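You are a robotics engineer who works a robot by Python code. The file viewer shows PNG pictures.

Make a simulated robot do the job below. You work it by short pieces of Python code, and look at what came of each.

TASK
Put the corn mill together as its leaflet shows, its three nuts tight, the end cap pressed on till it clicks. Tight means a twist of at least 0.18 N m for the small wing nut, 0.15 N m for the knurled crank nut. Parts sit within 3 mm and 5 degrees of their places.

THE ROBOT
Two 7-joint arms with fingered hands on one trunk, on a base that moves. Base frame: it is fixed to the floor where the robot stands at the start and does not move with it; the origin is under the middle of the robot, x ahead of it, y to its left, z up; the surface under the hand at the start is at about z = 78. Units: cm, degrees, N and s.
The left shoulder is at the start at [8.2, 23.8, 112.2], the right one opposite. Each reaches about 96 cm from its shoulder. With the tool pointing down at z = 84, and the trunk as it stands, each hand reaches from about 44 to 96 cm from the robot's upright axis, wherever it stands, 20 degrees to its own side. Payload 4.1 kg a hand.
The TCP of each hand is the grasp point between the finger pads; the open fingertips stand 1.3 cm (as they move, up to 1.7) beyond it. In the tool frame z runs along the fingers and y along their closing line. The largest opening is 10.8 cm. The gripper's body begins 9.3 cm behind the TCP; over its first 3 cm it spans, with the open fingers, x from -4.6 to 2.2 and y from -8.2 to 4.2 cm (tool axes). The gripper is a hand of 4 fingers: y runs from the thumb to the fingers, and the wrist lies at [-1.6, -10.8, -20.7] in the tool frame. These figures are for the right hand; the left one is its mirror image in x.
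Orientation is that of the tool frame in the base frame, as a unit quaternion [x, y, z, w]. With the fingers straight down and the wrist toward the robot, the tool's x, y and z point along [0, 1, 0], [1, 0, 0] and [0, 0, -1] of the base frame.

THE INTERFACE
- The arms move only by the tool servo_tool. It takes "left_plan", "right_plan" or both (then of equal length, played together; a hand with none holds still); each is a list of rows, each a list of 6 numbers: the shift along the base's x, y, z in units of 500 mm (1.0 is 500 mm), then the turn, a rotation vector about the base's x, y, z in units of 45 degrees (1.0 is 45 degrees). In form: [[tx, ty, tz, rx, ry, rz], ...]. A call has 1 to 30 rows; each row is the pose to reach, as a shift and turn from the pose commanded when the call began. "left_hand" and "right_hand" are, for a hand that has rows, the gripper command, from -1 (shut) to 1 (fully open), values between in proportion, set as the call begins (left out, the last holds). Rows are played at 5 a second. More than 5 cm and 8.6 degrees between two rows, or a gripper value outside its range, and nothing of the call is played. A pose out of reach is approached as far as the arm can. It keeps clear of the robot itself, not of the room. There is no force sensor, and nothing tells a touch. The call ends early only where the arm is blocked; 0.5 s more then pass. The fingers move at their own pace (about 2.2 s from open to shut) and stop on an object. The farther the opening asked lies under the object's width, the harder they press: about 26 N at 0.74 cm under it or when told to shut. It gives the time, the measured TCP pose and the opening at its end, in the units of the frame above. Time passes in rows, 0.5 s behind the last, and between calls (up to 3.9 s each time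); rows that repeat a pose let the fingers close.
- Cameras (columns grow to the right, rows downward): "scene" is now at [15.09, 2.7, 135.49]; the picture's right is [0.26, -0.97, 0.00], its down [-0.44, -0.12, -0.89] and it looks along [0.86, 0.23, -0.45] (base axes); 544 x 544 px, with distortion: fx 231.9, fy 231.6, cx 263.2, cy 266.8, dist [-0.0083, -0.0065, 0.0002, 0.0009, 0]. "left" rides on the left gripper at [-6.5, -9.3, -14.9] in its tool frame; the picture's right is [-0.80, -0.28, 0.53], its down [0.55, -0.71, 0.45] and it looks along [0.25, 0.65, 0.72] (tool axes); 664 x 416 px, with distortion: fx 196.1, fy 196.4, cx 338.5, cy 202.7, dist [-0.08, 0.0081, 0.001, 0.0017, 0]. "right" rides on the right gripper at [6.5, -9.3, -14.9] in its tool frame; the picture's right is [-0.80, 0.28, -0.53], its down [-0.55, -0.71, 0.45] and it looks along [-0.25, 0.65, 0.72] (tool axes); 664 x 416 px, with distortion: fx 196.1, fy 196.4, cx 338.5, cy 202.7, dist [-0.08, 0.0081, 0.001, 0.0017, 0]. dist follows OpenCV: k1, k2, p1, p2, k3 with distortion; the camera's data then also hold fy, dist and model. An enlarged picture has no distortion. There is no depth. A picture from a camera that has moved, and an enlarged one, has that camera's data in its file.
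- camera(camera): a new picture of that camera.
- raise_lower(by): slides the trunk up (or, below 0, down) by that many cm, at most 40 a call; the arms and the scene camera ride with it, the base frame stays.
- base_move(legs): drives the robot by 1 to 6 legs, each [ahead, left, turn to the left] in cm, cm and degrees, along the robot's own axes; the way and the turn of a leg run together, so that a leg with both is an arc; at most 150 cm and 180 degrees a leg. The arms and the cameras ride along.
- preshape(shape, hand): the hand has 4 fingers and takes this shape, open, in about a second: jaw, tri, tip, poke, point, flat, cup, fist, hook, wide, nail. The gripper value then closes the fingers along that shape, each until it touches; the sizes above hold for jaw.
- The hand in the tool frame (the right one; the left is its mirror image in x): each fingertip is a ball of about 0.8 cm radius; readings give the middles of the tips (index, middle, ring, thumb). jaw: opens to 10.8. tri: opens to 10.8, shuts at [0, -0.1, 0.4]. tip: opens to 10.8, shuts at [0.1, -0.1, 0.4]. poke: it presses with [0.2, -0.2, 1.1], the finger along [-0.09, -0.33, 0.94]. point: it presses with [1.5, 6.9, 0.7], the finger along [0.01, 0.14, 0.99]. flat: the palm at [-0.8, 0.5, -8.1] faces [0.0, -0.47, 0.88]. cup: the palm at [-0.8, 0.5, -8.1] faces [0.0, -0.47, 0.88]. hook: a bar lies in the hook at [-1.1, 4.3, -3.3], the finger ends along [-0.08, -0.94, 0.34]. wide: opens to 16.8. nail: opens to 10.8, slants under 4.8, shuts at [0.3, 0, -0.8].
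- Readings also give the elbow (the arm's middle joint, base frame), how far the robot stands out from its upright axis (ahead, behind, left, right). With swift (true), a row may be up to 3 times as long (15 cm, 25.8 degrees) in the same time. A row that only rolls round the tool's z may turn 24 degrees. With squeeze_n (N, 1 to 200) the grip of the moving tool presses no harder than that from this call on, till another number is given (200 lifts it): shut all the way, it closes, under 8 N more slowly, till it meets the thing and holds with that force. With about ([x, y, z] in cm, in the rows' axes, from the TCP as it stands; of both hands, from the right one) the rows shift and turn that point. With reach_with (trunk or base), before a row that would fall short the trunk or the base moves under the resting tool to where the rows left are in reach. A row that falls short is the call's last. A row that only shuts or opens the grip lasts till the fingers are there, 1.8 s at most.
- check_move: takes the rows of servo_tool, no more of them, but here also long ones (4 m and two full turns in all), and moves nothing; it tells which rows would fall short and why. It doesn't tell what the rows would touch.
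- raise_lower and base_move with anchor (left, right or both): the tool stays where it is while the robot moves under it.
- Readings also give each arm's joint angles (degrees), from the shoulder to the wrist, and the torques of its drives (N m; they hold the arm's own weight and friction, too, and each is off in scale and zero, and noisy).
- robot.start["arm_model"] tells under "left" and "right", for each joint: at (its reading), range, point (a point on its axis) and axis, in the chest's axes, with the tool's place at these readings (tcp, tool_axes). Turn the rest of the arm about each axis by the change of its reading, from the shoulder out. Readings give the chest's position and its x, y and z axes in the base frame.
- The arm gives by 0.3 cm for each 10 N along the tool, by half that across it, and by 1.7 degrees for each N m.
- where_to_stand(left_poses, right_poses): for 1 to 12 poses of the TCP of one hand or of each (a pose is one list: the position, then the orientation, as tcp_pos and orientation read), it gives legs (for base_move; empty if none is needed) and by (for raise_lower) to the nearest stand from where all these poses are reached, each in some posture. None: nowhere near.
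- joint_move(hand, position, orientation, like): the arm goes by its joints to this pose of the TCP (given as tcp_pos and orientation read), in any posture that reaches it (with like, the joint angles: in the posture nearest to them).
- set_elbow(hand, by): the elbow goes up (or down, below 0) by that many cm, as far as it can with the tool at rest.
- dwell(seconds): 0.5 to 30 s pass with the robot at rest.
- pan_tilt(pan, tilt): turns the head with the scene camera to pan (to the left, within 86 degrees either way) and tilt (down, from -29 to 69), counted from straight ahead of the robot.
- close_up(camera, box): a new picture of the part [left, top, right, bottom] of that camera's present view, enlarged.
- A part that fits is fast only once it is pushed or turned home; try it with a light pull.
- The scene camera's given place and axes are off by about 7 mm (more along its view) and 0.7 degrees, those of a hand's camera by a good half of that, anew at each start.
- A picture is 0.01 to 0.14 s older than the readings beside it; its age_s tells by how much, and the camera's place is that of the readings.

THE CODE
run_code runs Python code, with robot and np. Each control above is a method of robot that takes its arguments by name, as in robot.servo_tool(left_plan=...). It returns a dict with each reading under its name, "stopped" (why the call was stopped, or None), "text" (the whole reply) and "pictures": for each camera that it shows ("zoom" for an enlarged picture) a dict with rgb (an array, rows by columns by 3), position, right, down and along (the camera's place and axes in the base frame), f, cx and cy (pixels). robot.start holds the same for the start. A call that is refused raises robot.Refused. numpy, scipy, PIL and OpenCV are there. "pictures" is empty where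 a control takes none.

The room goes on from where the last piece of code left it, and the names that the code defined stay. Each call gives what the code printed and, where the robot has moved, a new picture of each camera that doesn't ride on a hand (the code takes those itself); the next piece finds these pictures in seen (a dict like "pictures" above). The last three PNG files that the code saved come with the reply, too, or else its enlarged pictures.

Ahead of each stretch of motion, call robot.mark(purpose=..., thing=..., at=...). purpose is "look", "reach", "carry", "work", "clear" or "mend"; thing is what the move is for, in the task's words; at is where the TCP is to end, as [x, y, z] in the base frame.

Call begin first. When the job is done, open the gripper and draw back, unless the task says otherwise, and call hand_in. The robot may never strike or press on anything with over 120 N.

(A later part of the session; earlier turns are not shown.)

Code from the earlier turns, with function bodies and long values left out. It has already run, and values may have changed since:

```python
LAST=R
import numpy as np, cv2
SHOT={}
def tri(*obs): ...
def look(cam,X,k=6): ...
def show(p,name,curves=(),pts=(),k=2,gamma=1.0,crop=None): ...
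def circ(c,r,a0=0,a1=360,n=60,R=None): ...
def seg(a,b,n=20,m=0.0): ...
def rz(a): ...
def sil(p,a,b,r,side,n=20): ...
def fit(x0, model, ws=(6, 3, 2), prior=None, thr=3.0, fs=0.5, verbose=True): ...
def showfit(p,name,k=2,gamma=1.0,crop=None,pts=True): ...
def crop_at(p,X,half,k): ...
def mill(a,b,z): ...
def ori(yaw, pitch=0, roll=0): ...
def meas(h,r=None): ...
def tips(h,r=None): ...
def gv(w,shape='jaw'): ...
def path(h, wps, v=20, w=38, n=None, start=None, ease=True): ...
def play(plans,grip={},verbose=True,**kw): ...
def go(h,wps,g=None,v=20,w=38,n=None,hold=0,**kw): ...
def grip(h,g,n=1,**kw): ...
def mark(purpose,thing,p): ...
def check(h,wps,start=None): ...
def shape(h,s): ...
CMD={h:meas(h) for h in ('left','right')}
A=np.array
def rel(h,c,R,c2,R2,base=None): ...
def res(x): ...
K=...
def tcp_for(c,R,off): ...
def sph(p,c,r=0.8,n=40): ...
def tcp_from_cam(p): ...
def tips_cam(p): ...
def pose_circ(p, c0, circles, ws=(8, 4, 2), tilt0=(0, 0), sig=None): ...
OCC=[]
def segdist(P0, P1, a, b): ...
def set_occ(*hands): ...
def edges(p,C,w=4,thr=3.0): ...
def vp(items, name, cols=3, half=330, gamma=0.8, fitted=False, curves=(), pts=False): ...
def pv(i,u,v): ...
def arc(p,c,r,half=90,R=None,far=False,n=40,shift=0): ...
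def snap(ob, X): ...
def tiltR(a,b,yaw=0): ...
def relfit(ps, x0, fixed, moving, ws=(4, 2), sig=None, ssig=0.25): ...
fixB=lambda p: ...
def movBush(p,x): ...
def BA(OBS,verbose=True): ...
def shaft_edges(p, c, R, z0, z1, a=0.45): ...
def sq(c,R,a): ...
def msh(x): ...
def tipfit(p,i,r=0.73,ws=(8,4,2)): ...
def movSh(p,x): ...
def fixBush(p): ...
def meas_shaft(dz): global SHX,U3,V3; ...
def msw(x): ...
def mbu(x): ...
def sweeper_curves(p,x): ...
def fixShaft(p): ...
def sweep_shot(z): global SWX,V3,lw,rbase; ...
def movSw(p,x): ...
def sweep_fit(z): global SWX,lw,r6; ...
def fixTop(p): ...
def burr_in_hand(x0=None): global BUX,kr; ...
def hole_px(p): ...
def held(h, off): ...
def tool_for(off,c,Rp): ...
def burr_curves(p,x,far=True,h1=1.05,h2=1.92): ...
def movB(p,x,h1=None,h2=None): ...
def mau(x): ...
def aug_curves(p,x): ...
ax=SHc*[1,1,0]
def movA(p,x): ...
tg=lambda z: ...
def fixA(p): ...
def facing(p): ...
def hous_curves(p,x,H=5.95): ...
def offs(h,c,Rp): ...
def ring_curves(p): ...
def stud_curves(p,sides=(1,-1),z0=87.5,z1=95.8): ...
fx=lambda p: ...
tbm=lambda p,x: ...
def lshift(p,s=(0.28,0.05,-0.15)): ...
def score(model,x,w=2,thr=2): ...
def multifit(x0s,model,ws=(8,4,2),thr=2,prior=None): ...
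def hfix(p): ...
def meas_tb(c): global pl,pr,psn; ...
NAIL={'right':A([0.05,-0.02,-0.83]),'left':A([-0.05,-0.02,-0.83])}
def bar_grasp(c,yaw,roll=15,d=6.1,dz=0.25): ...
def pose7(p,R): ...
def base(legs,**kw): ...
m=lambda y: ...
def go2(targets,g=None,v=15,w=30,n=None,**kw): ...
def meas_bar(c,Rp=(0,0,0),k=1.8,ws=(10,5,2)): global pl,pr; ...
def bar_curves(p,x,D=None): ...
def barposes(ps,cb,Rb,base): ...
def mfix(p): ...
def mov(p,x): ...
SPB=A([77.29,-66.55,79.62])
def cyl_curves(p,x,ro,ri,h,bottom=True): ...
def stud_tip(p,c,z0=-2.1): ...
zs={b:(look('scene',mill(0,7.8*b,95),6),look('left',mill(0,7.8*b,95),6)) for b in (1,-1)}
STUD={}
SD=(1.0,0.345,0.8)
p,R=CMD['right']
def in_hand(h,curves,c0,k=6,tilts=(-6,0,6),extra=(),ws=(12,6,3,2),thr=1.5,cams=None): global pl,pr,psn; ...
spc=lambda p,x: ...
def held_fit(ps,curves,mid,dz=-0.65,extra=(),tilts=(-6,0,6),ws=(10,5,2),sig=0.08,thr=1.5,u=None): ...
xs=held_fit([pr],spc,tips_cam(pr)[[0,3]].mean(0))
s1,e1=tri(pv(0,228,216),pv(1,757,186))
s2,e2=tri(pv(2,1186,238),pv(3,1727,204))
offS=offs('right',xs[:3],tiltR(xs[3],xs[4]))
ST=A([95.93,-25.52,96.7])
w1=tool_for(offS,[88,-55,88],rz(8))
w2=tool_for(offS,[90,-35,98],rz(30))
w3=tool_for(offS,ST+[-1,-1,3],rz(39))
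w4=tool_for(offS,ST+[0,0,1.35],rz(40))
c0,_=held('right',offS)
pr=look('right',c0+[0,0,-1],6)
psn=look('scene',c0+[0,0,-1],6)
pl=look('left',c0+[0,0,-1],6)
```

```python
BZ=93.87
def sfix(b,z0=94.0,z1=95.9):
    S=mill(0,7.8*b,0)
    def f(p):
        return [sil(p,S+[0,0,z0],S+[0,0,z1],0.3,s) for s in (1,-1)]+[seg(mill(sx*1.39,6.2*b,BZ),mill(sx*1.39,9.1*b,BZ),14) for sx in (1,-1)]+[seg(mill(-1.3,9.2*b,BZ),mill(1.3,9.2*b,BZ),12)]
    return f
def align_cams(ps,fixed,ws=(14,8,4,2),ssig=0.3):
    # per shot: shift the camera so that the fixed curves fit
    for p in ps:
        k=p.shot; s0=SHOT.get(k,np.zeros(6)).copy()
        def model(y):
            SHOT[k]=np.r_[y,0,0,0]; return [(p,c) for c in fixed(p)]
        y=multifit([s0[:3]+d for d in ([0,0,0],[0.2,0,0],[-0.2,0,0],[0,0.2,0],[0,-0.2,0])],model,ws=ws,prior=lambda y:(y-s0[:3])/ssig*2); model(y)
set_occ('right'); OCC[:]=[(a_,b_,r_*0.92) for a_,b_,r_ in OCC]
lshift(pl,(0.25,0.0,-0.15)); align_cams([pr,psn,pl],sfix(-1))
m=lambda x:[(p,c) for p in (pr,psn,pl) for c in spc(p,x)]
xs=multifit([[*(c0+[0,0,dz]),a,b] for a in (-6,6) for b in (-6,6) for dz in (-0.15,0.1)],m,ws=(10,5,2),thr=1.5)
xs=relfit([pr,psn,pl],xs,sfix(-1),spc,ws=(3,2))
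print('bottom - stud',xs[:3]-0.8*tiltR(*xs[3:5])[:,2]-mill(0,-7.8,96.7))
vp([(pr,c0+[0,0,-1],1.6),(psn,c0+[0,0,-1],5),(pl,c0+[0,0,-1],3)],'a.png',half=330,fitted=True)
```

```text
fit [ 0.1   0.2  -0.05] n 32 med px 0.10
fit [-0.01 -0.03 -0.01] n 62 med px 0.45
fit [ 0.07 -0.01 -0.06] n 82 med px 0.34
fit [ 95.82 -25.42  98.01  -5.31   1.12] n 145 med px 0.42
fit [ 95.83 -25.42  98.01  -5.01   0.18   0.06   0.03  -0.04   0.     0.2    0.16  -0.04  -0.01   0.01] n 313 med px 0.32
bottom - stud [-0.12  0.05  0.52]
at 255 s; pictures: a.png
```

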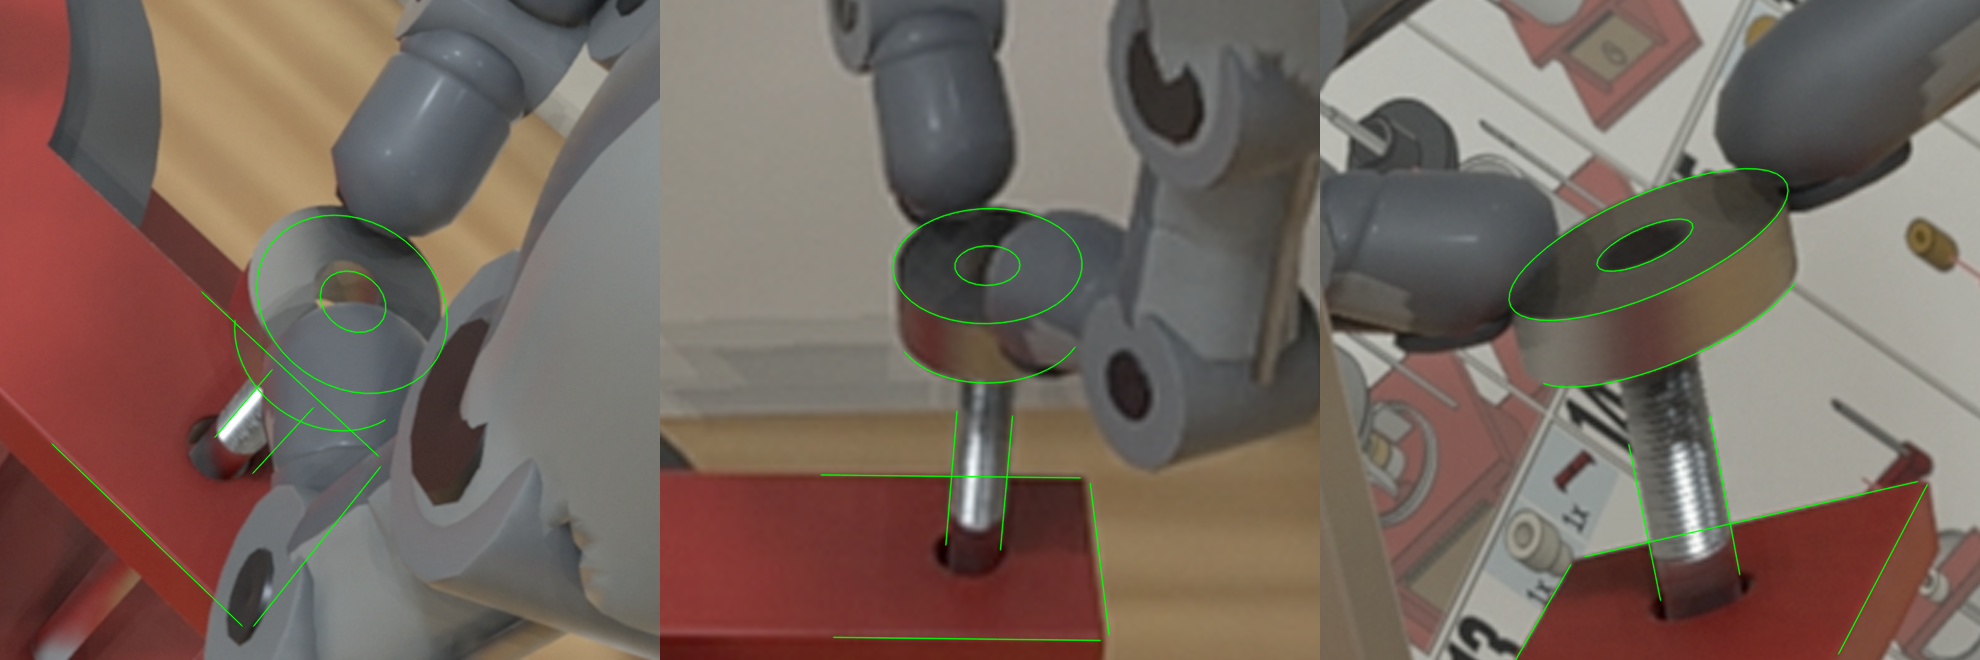

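```python
SHOT[pr.shot]=np.zeros(6)
xs=relfit([pr,psn,pl],xs,sfix(-1),spc,ws=(8,4,2),ssig=0.15)
Rs_=tiltR(*xs[3:5]); cb=xs[:3]-0.8*Rs_[:,2]; S=mill(0,-7.8,96.7)
print('bottom - stud',cb-S)
w0=rel('right',cb,Rs_,S+[0,0,0.4],np.eye(3))
mark('carry','spacer',w0[0]+[0,0,-3.2])
pp=path('right',[w0],n=3)+[(w0[0]+[0,0,-z],w0[1]) for z in (0.2,0.45,0.75,1.05)]
play({'right':pp})
c0=S+[0,0,0.15]
pr=look('right',c0+[0,0,-1],6); psn=look('scene',c0+[0,0,-1],6); pl=look('left',c0+[0,0,-1],6)
print(LAST['right_fingertips'])
vp([(pr,c0+[0,0,-.5],1.6),(psn,c0+[0,0,-.5],5),(pl,c0+[0,0,-.5],3)],'a.png',half=330)
```

```text
fit [ 95.84 -25.42  98.01  -5.25  -0.81   0.05   0.04  -0.04   0.06   0.08   0.04  -0.03  -0.01   0.01] n 328 med px 0.32
bottom - stud [-0.1   0.05  0.52]
right t257.1 tcp [ 95.86 -25.66  96.65] err [ 0.01 -0.03 -0.03] rot err [ 0.32  0.05 -0.24] w 0.98 q [82.5, 53.1, -94.6, 100.8, 53.7, -30.5, 75.1] stopped None
[[0.25, 1.38, -0.72], [-0.93, -0.17, -6.33], [-2.68, -0.42, -6.98], [0.11, -1.41, -0.91]]
at 257 s; pictures: scene, a.png
```

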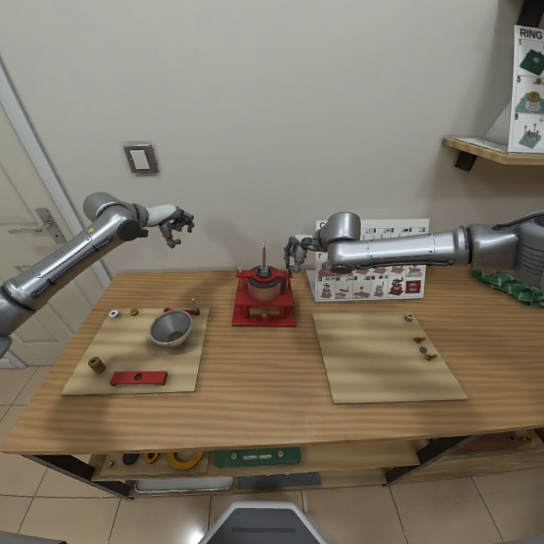

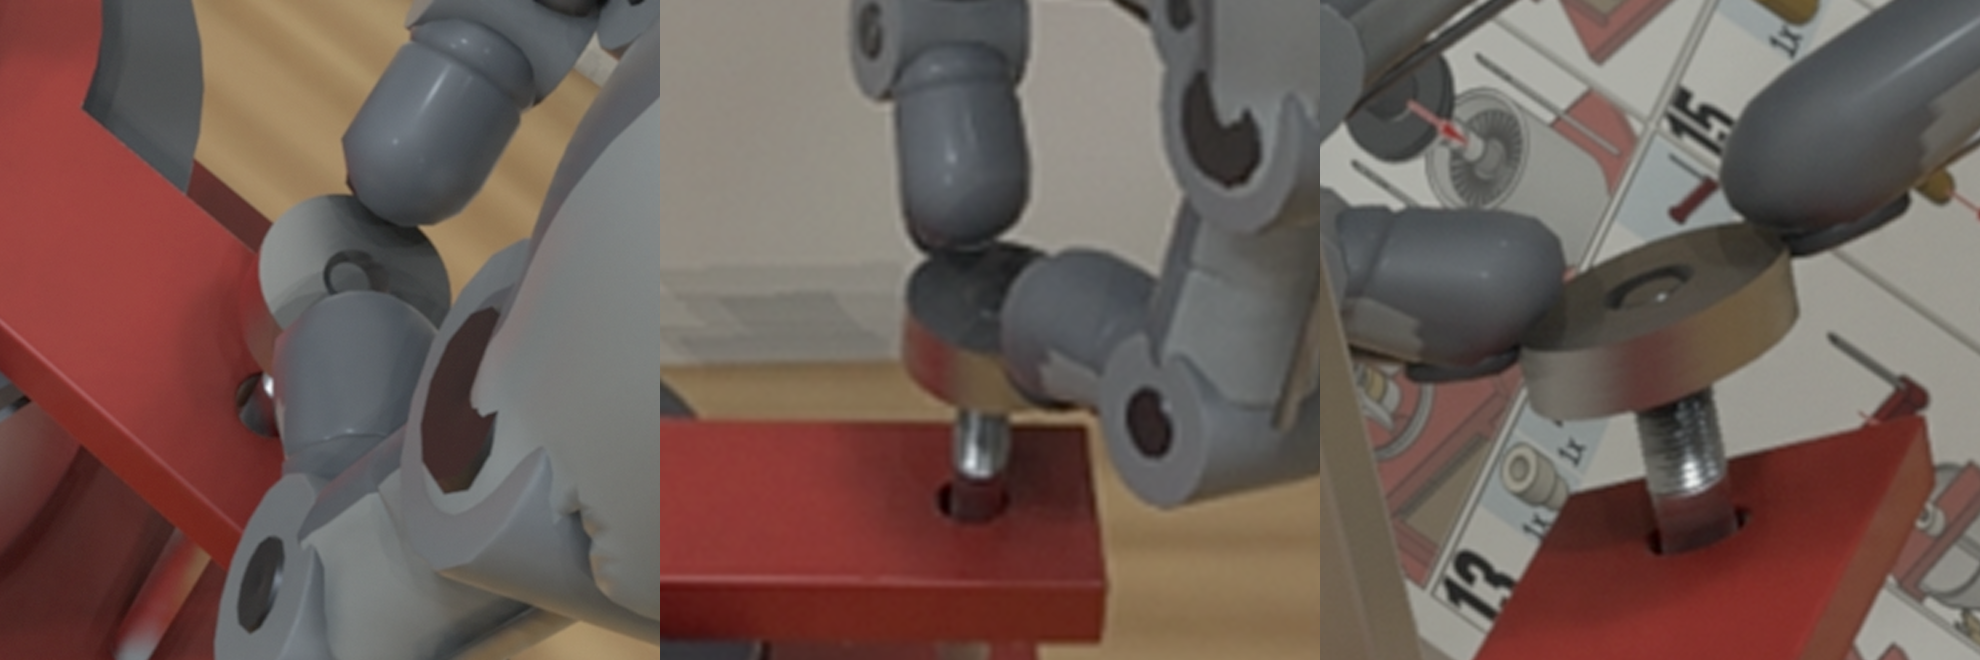

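```python
p,R=CMD['right']
play({'right':[(p+[0,0,-z],R) for z in (0.4,0.9,1.45,1.9,2.15)]})
p,R=CMD['right']
mark('clear','spacer',p+[0,-1,4])
play({'right':[(p+[0,0,z],R) for z in (0,0.05,0.9,2.4,4)]},{'right':gv(3.0)},squeeze_n=200)
Rs=ori(-82,0,0); hov=tcp_for(SPB+[0,0,2.9],Rs,NAIL['right'])
wr=[(p+[-5,-8,6],ori(5,0,10)),(A([80,-58,91]),ori(-60,0,2)),(hov+[0,0.7,2.5],Rs),(hov,Rs)]
r1=check('right',wr)
if 'every row' in r1['text']:
    mark('reach','spacer',hov)
    go('right',wr,v=22,w=38)
    pr=look('right',SPB+[0,0,0.5],4); psn=look('scene',SPB,6); pl=look('left',SPB,6)
    mill_s=look('scene',ax+[0,0,93],6); mill_l=look('left',ax+[0,0,94],3)
    show(pr,'a.png',[circ(SPB,1.0)],pr.proj(tips('right')),k=2,gamma=0.7); vp([(mill_s,ax+[0,0,94],1.8),(mill_l,ax+[0,0,94],2)],'b.png',cols=2,half=420)
```

```text
right t258.6 tcp [ 95.85 -25.72  94.65] err [ 0.   -0.09  0.12] rot err [ 0.32  0.05 -0.24] w 1.11 q [79.8, 52.0, -93.9, 99.6, 50.9, -30.2, 75.8] stopped None
right t260.9 tcp [ 96.05 -25.72  98.59] err [ 0.2  -0.09  0.06] rot err [ 0.32  0.05 -0.24] w 2.96 q [85.0, 53.9, -95.3, 101.5, 56.4, -30.8, 74.4] stopped None
6 rows: every row is in reach
right fingertips at the last pose, as now bent (base frame): [[97.5, -35.5, 82.5], [95.3, -33.6, 86.9], [93.5, -34.1, 87.8], [95.2, -31.5, 82.7]]
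right t265.1 tcp [ 77.33 -66.54  81.7 ] err [0.08 0.04 0.01] rot err [-0.1   0.13  0.06] w 2.96 q [65.2, 75.4, -102.7, 114.2, 48.9, -81.6, 149.9] stopped None
at 265 s; pictures: scene, a.png, b.png
```

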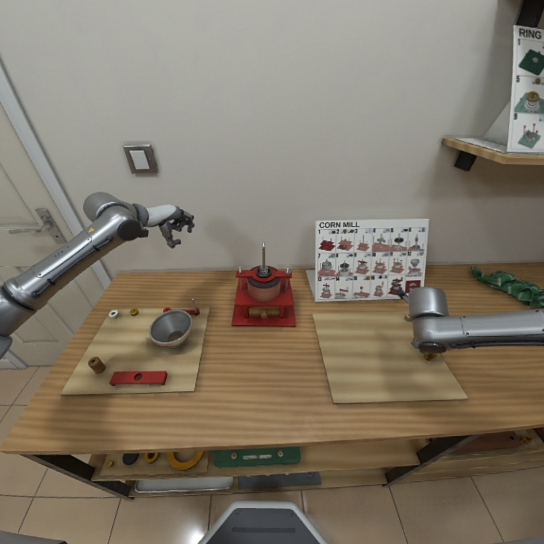

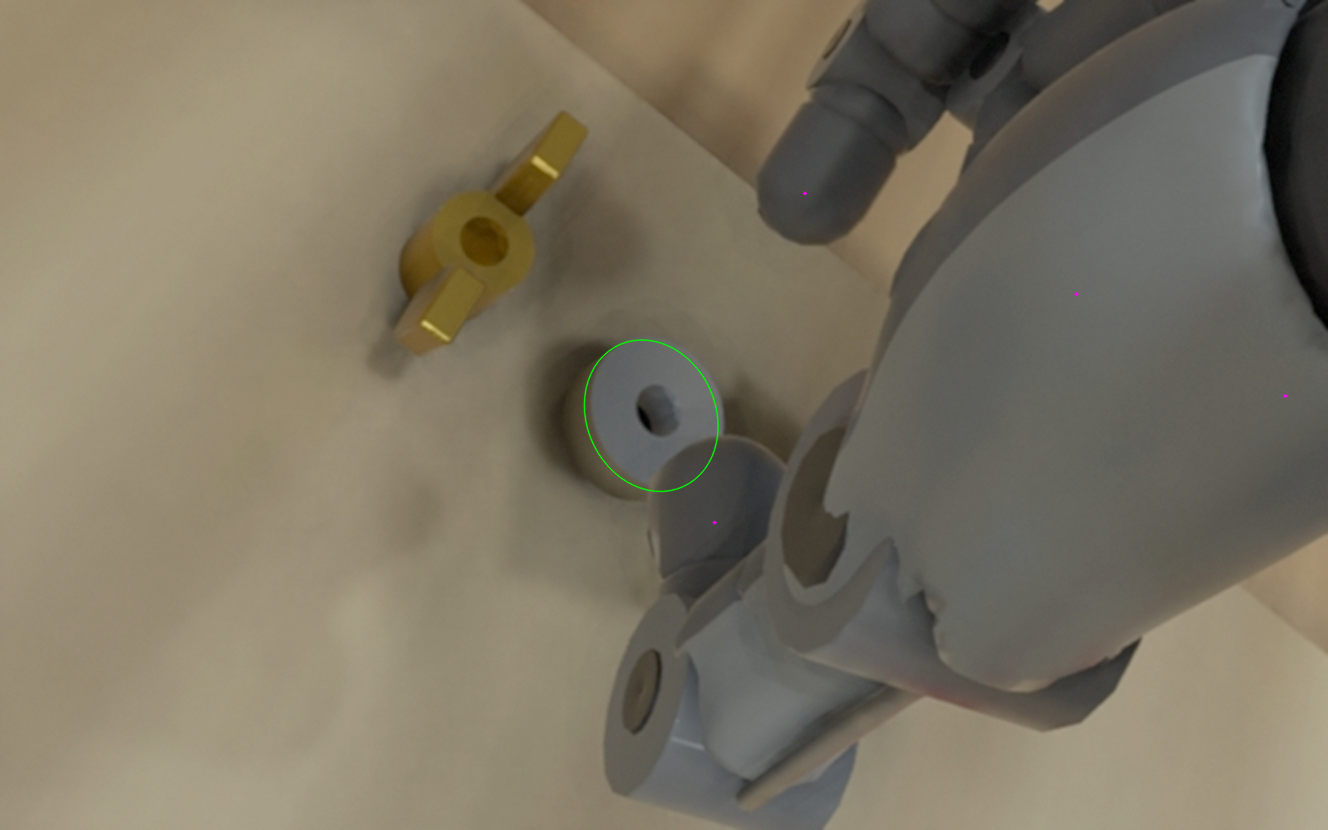

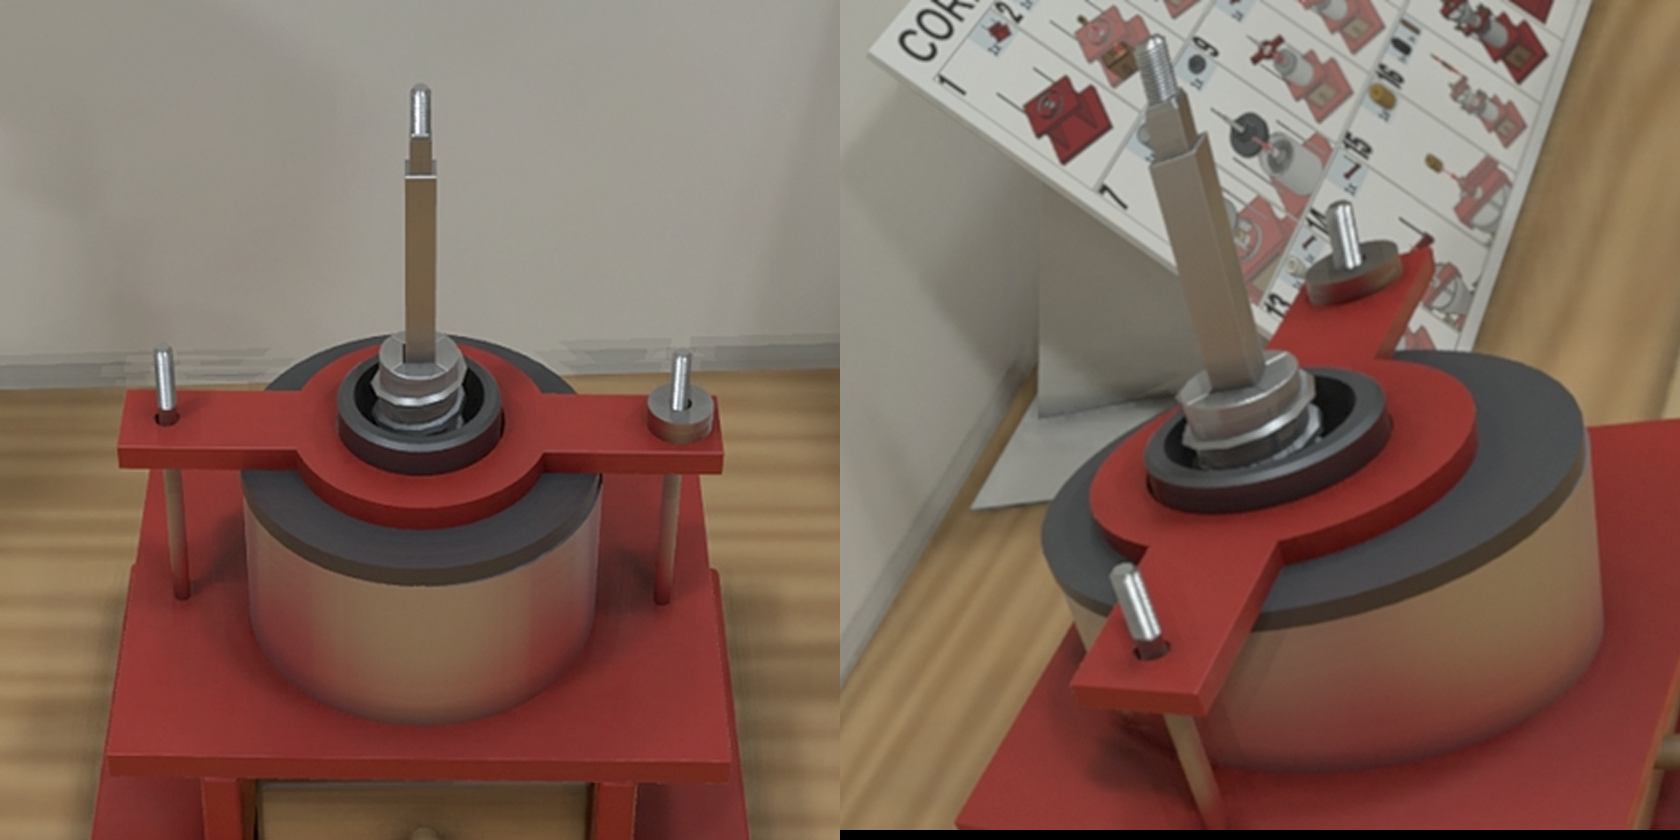

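```python
set_occ('right')
y=fit([77.25,-66.55,79.6],lambda y:[(pr,c) for c in cyl_curves(pr,[*y[:3],0,0],*SD)],ws=(6,3,2),thr=1.5,prior=lambda y:[(y[2]-79.6)/0.05])
tp,Rc=tcp_from_cam(pr); d=y+[0,0,0.2]-(tp+Rc@A([0.15,-0.03,-0.8])); print(d)
p,R=CMD['right']
K['wA_top']=look('right',A([80.5,-66.67,80.3]),6)
mark('reach','spacer',p+d)
go('right',[(p+d*[1,1,0.4],R),(p+d,R)],n=5)
pr=look('right',SPB+[0,0,0.5],6)
set_occ('right')
y=fit(y,lambda y:[(pr,c) for c in cyl_curves(pr,[*y[:3],0,0],*SD)],ws=(8,4,2),thr=1.5,prior=lambda y:[(y[2]-79.6)/0.05])
tp,Rc=tcp_from_cam(pr); print('spacer in tool',Rc.T@(y-tp),LAST['right_fingertips'])
e=Rc.T@(y-tp)
if abs(e[0]-0.15)<0.12 and abs(e[1])<0.3:
    grip('right',-1,squeeze_n=6)
    print(LAST['right_fingertips'])
    p,R=CMD['right']
    mark('carry','spacer',p+[0,0,4])
    play({'right':[(p+[0,0,z],R) for z in (0.5,1.2,2,2.8,3.6,4.2)]})
    c0=tips('right')[[0,3]].mean(0)+[0,0,-0.6]
    pr=look('right',c0,6); pl=look('left',c0,6)
    set_occ('right'); OCC[:]=[(a_,b_,r_*0.92) for a_,b_,r_ in OCC]
    xs=held_fit([pr],spc,tips_cam(pr)[[0,3]].mean(0))
    print(xs[:3]-tips_cam(pr)[[0,3]],LAST['right_fingertips'])
    vp([(pr,c0,2),(pl,c0,4)],'a.png',cols=2,fitted=True,half=400,gamma=0.6)
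```

```text
fit [ 77.22 -66.69  79.56] n 75 med px 0.28
[-0.26 -0.06 -2.69]
right t266.5 tcp [ 77.01 -66.6   79.01] err [0.03 0.04 0.01] rot err [-0.1   0.13  0.06] w 2.96 q [63.4, 73.1, -104.3, 111.7, 47.0, -79.5, 151.8] stopped None
fit [ 77.11 -66.7   79.53] n 78 med px 0.25
spacer in tool [ 0.1   0.07 -0.53] [[0.15, 2.29, -0.66], [-0.88, -0.47, -5.12], [-2.76, -0.81, -5.99], [0.02, -2.32, -0.9]]
right t268.0 tcp [ 76.89 -66.71  79.13] err [-0.09 -0.08  0.13] rot err [-0.1   0.13  0.06] w 1.39 q [63.4, 73.2, -104.3, 111.8, 47.0, -79.4, 151.7] stopped None
[[0.16, 1.46, -0.66], [-0.88, -0.39, -5.62], [-2.73, -0.86, -6.48], [0.08, -1.53, -0.85]]
right t269.7 tcp [ 76.83 -66.7   83.21] err [-0.15 -0.07  0.01] rot err [-0.1   0.13  0.06] w 1.4 q [66.1, 76.8, -102.3, 116.0, 49.6, -82.6, 149.5] stopped None
fit [ 77.25 -66.46  83.66 -12.61  -3.6 ] n 62 med px 0.16
[[-0.31  1.52 -0.46]
 [ 0.35 -1.32 -0.45]] [[0.33, 1.38, -0.87], [-0.92, -0.36, -5.82], [-2.7, -0.6, -6.72], [0.08, -1.53, -0.85]]
at 270 s; pictures: scene, a.png
```

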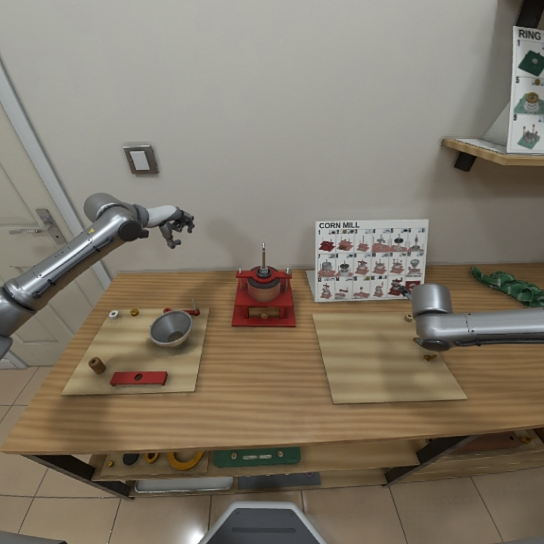

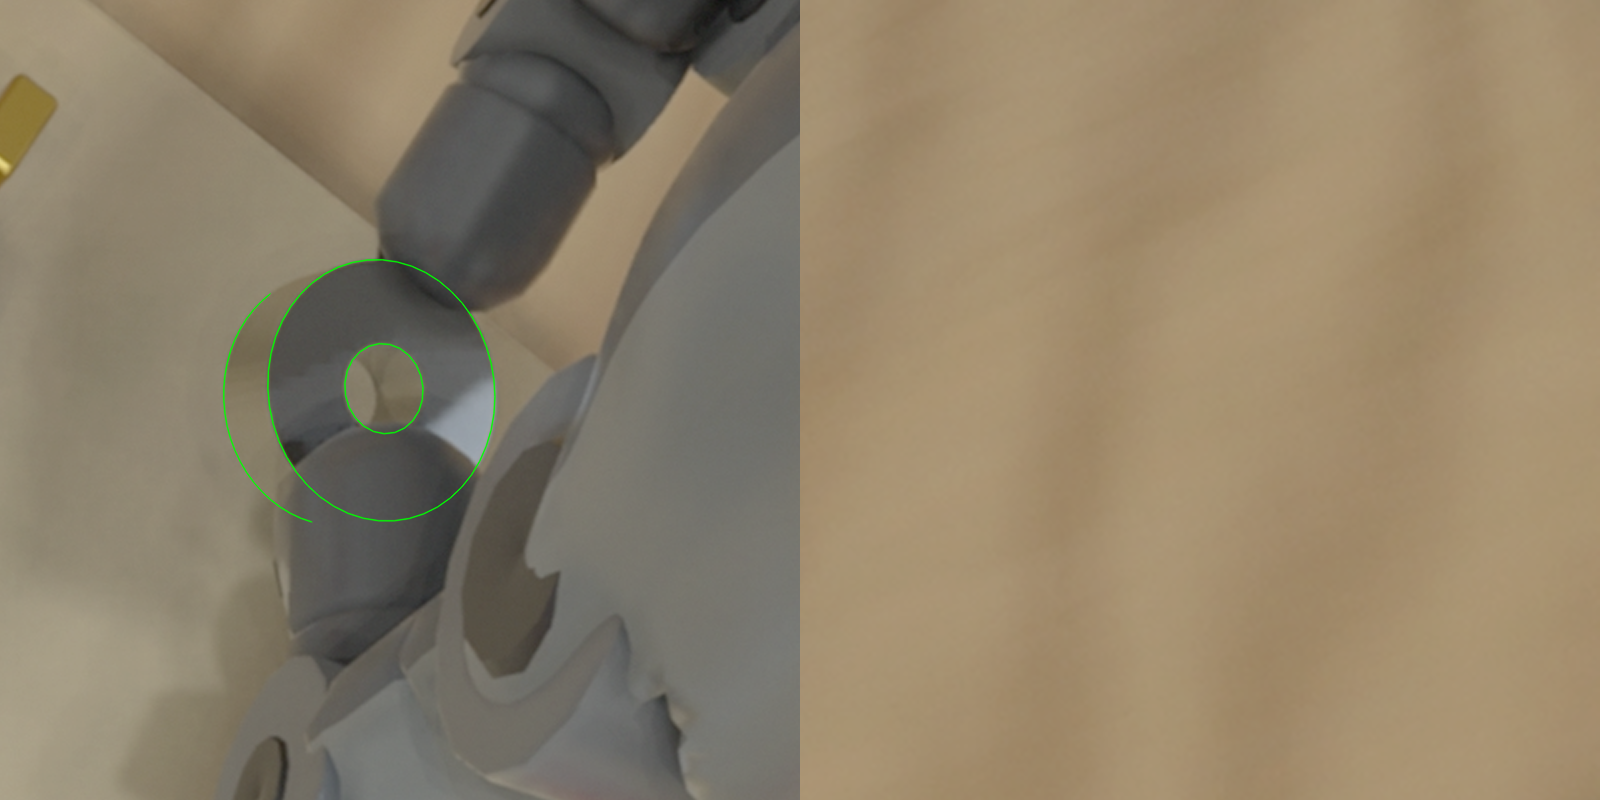

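```python
offS=offs('right',xs[:3],tiltR(xs[3],xs[4]))
ST=mill(0,7.8,96.7)
w1=tool_for(offS,[78,-56,89],rz(15)); w2=tool_for(offS,[83,-26,99],rz(62)); w3=tool_for(offS,[90,-9.8,100.5],rz(85)); w4=tool_for(offS,ST+[-0.5,0.1,2.6],rz(90)); w5=tool_for(offS,ST+[0,0,1.35],rz(90))
r=check('right',[w1,w2,w3,w4,w5,tool_for(offS,ST+[0,0,-2],rz(90))])
print(w5[1].T@(A([95.96,-17.7,106])-w5[0]))
if 'every row' in r['text']:
    mark('carry','spacer',w5[0])
    go('right',[w1,w2,w3,w4,w5],v=16,w=30)
    c0,_=held('right',offS)
    def hover_fit(c0,b,curves,x0s,ks=(1.6,5,2.5),sig=None,thr=1.5,ws=(10,5,2)):
        global pr,pl,psn
        pr=look('right',c0+[0,0,-1],6); psn=look('scene',c0+[0,0,-1],6); pl=look('left',c0+[0,0,-1],6)
        set_occ('right'); OCC[:]=[(a_,b_,r_*0.92) for a_,b_,r_ in OCC]
        lshift(pl,(0.08,0.0,-0.05)); align_cams([psn,pl],sfix(b))
        m=lambda x:[(p,c) for p in (psn,pl,pr) for c in curves(p,x)]
        xs=multifit(x0s,m,ws=ws,thr=thr)
        xs=relfit([pr,psn,pl],xs,sfix(b),curves,ws=(6,3,2),ssig=0.15,sig=sig)
        vp([(pr,c0+[0,0,-1],ks[0]),(psn,c0+[0,0,-1],ks[1]),(pl,c0+[0,0,-1],ks[2])],'a.png',half=330,fitted=True)
        return xs
    xs=hover_fit(c0,1,spc,[[*(c0+[0,0,dz]),a,b] for a in (-6,6) for b in (-6,6) for dz in (-0.2,0.1)])
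    print('bottom - stud',xs[:3]-0.8*tiltR(*xs[3:5])[:,2]-ST,LAST['right_fingertips'])
```

```text
7 rows: every row is in reach
right fingertips at the last pose, as now bent (base frame): [[94.5, 26.8, 94.8], [94.4, 25.6, 100.2], [95.3, 24.0, 101.1], [92.0, 25.2, 95.5]]
[-7.47 -3.12 -7.66]
right t275.6 tcp [ 96.32 -10.49  97.5 ] err [ 0.08 -0.09 -0.09] rot err [ 0.02 -0.06 -0.24] w 1.26 q [92.9, 21.2, -89.0, 75.0, 73.9, -67.3, 69.8] stopped None
fit [ 0.03 -0.   -0.03] n 57 med px 0.25
fit [ 0.08  0.03 -0.13] n 79 med px 0.56
fit [96.2  -9.96 97.88 -5.48 -4.16] n 175 med px 0.20
fit [96.2  -9.95 97.88 -5.58 -4.08  0.07  0.05 -0.12  0.02 -0.01 -0.07  0.02  0.   -0.03] n 371 med px 0.25
bottom - stud [ 0.15 -0.09  0.39] [[0.17, 1.3, -0.83], [-0.92, -0.36, -5.82], [-2.7, -0.6, -6.72], [0.06, -1.48, -0.93]]
at 276 s; pictures: scene, a.png
```

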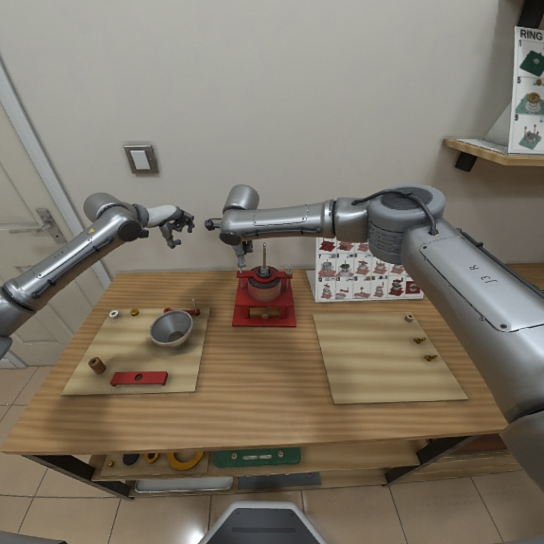

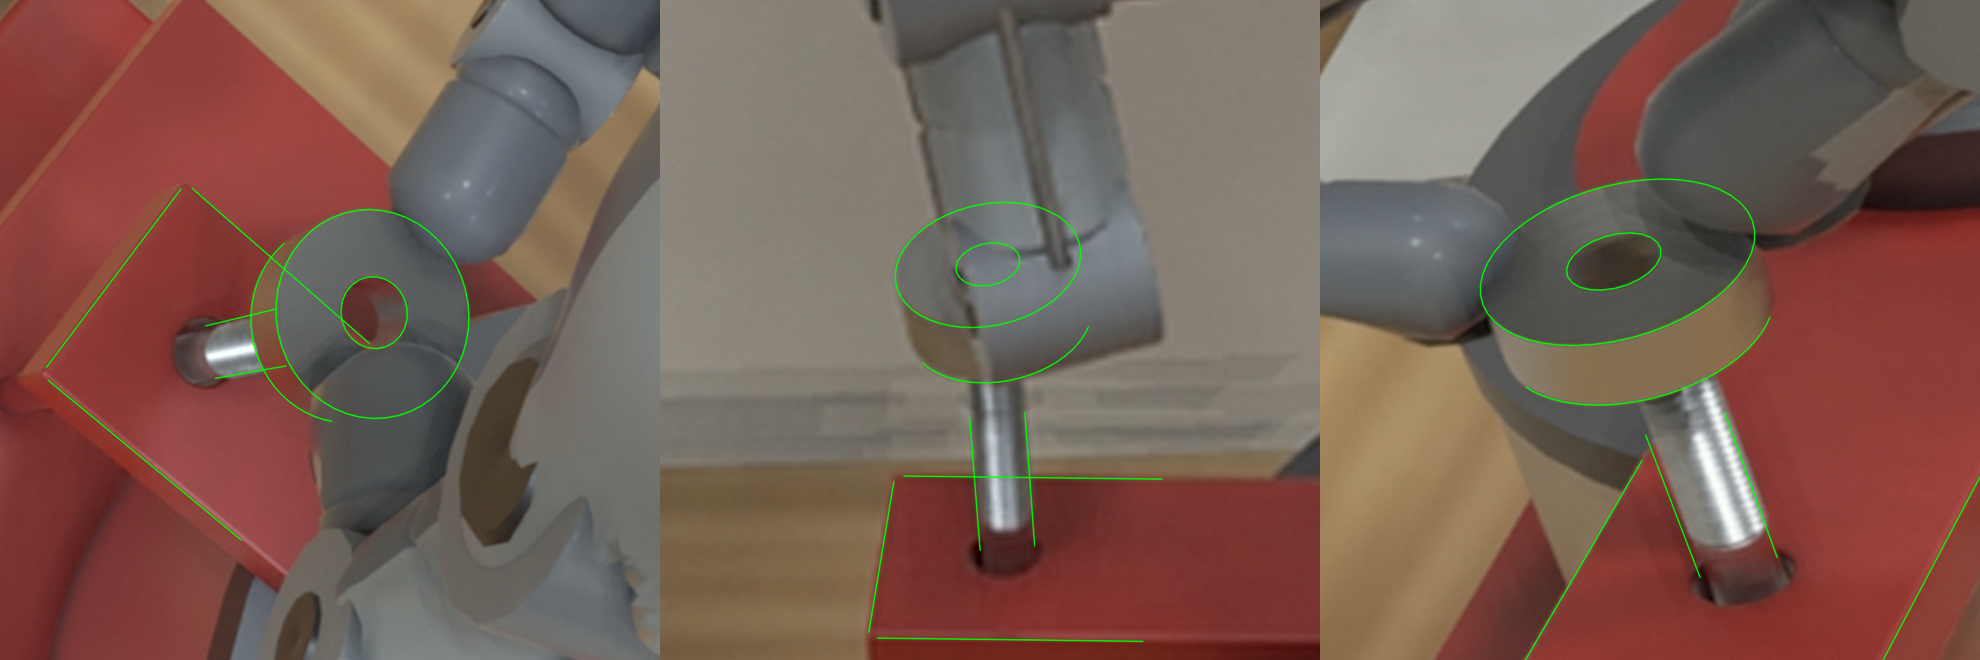

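```python
def stud_only(b,z0=94.1,z1=95.9):
    S=mill(0,7.8*b,0); return lambda p:[sil(p,S+[0,0,z0],S+[0,0,z1],0.3,s,n=40) for s in (1,-1)]
def bar_end(b,d): return [c+[d[0],d[1],0] for c in [seg(mill(sx*1.39,6.2*b,BZ),mill(sx*1.39,9.1*b,BZ),14) for sx in (1,-1)]+[seg(mill(-1.3,9.2*b,BZ),mill(1.3,9.2*b,BZ),12)]]
def refine(b,curves,xs,z0=94.1,z1=95.9,ps=None):
    x=relfit(ps or [pr,psn,pl],np.r_[xs,0,0],stud_only(b,z0,z1),lambda p,x:curves(p,x[:-2])+bar_end(b,x[-2:]),ws=(5,3,2),ssig=0.15,sig=[9]*len(xs)+[0.08,0.08])
    return x[:-2]
xs=refine(1,spc,xs)
Rs_=tiltR(*xs[3:5]); cb=xs[:3]-0.8*Rs_[:,2]; S=ST
print('bottom - stud',cb-S)
vp([(pr,c0+[0,0,-1],1.6),(psn,c0+[0,0,-1],5),(pl,c0+[0,0,-1],2.5)],'b.png',half=330,fitted=True)
if np.linalg.norm((cb-S)[:2]-[0.15,-0.09])<0.12:
    w0=rel('right',cb,Rs_,S+[0,0,0.35],np.eye(3))
    mark('carry','spacer',w0[0]+[0,0,-3.15])
    pp=path('right',[w0],n=3)+[(w0[0]+[0,0,-z],w0[1]) for z in (0.2,0.45,0.75,1.0)]
    play({'right':pp})
    c0=S+[0,0,0.15]
    pr=look('right',c0+[0,0,-1],6); psn=look('scene',c0+[0,0,-1],6); pl=look('left',c0+[0,0,-1],6)
    print(LAST['right_fingertips'])
    vp([(pr,c0+[0,0,-.5],1.6),(psn,c0+[0,0,-.5],5),(pl,c0+[0,0,-.5],2.5)],'a.png',half=330)
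```

```text
fit [96.13 -9.86 97.87 -5.65 -4.03 -0.07  0.13 -0.01  0.2  -0.09 -0.06  0.09 -0.04 -0.05  0.11 -0.03] n 500 med px 0.31
bottom - stud [0.08 0.01 0.37]
at 276 s; pictures: b.png
```

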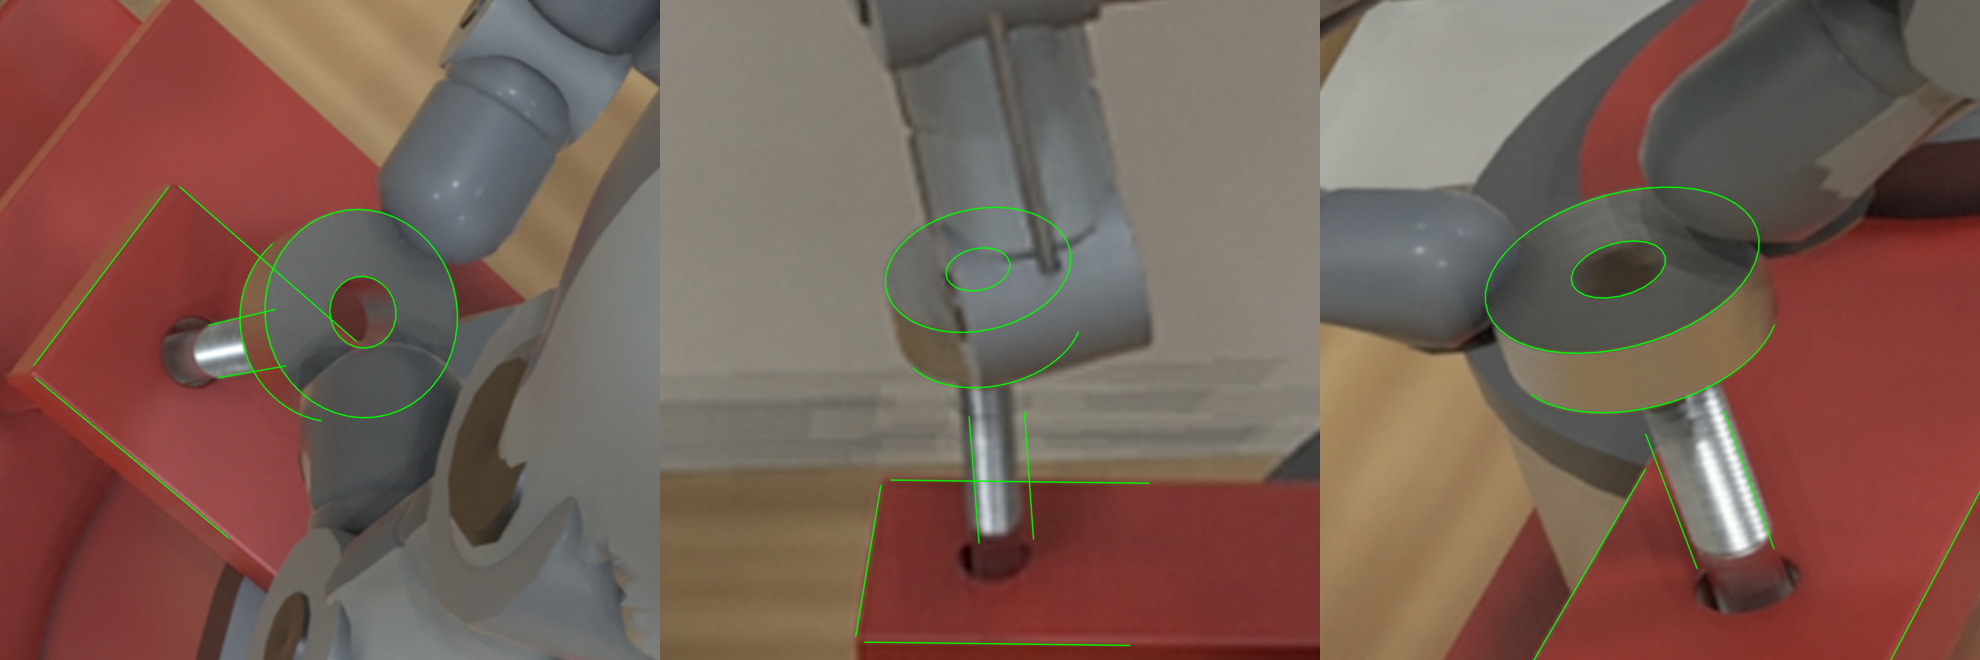

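```python
cb=S+[0.16,-0.07,0.38]
w0=rel('right',cb,Rs_,S+[0,0,0.35],np.eye(3))
mark('carry','spacer',w0[0]+[0,0,-3.15])
pp=path('right',[w0],n=3)+[(w0[0]+[0,0,-z],w0[1]) for z in (0.2,0.45,0.75,1.0)]
play({'right':pp})
c0=S+[0,0,0.15]
pr=look('right',c0+[0,0,-1],6); psn=look('scene',c0+[0,0,-1],6); pl=look('left',c0+[0,0,-1],6)
print(LAST['right_fingertips'])
vp([(pr,c0+[0,0,-.5],1.6),(psn,c0+[0,0,-.5],5),(pl,c0+[0,0,-.5],2.5)],'a.png',half=330)
```

```text
right t277.2 tcp [ 96.2  -10.37  96.6 ] err [ 0.08 -0.    0.08] rot err [-0.01 -0.04 -0.35] w 1.27 q [90.2, 22.3, -85.9, 73.8, 77.3, -64.6, 66.8] stopped None
[[0.17, 1.3, -0.83], [-0.92, -0.36, -5.82], [-2.7, -0.6, -6.72], [0.06, -1.48, -0.93]]
at 277 s; pictures: scene, a.png
```

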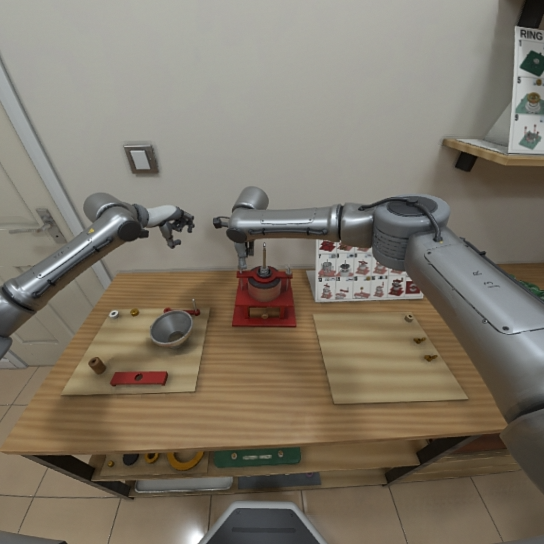

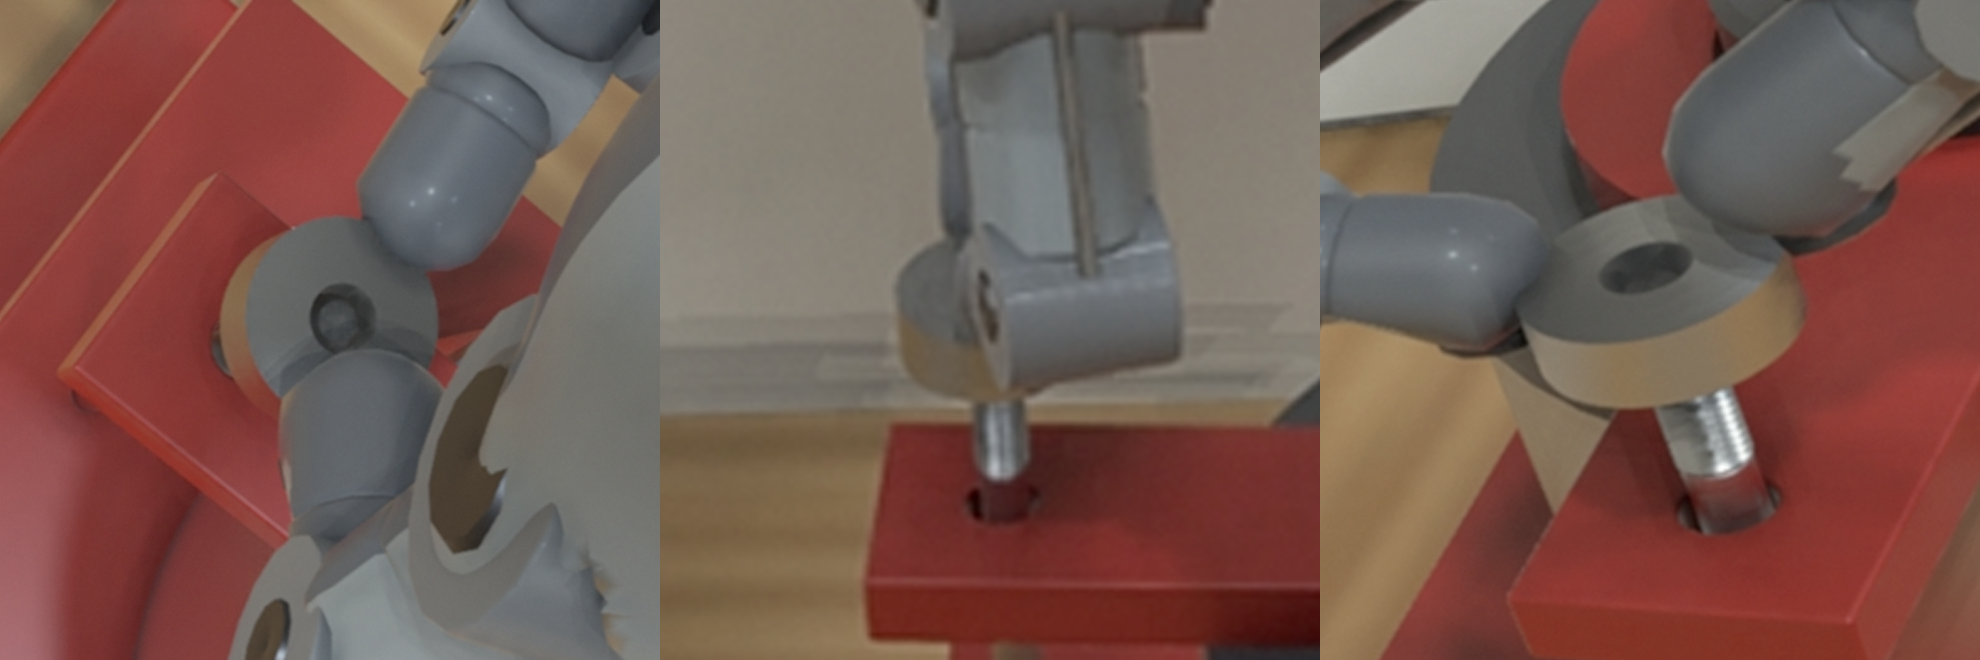

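```python
p,R=CMD['right']
play({'right':[(p+[0,0,-z],R) for z in (0.4,0.9,1.45,1.9,2.15)]})
p,R=CMD['right']
mark('clear','spacer',p+[0,0.5,4])
play({'right':[(p+[0,z*0.12,z],R) for z in (0,0.05,0.9,2.4,4)]},{'right':gv(3.0)},squeeze_n=200)
WB=A([74.53,-66.79,80.04]); WA=A([80.51,-66.67,80.05]); TRI=A([0,0,0.4])
Rw=ori(0,0,0); hov=tcp_for(WB+[0,0,3.0],Rw,TRI)
wr=[(p+[-7,0.8,5],R),(A([82,-25,99]),ori(5,-8,3)),(hov+[1,8,5],Rw),(hov,Rw)]
r1=check('right',wr)
if 'every row' in r1['text']:
    mark('reach','wing nut',hov)
    go('right',wr,v=22,w=38)
    shape('right','tri')
    pr=look('right',(WA+WB)/2,4); psn=look('scene',WB,6); prB=look('right',WB,6)
    mill_s=look('scene',ax+[0,0,93],6); mill_l=look('left',ax+[0,0,94],3)
    show(prB,'a.png',k=2,gamma=0.7); vp([(mill_s,ax+[0,0,94],1.8),(mill_l,ax+[0,0,94],2)],'b.png',cols=2,half=420); show(psn,'c.png',k=4,crop=crop_at(psn,WB,400,4))
```

```text
right t278.5 tcp [ 96.06 -10.32  94.5 ] err [-0.06  0.05  0.13] rot err [-0.16 -0.03 -0.27] w 1.27 q [88.4, 21.6, -86.6, 73.1, 75.6, -63.4, 67.1] stopped None
right t281.0 tcp [ 96.03 -10.04  98.43] err [-0.09 -0.15  0.06] rot err [-0.18 -0.19 -0.27] w 2.89 q [92.0, 22.4, -85.7, 73.7, 78.9, -65.4, 66.6] stopped None
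4 rows: every row is in reach
right fingertips at the last pose, as now bent (base frame): [[96.0, -33.8, 84.2], [93.8, -35.7, 88.6], [94.1, -37.5, 89.5], [91.7, -35.6, 84.4]]
right t286.2 tcp [ 74.66 -66.81  83.42] err [ 0.13 -0.02 -0.02] rot err [0.41 0.   0.  ] w 2.89 q [45.4, 94.7, -93.1, 114.2, 9.2, -22.8, 93.7] stopped None
right tri 10.21 [[0.79, 5.83, 0.52], [-0.99, 5.49, 0.39], [-2.72, -0.79, -5.96], [-0.75, -5.83, 0.36]]
at 287 s; pictures: scene, a.png, b.png, c.png
```

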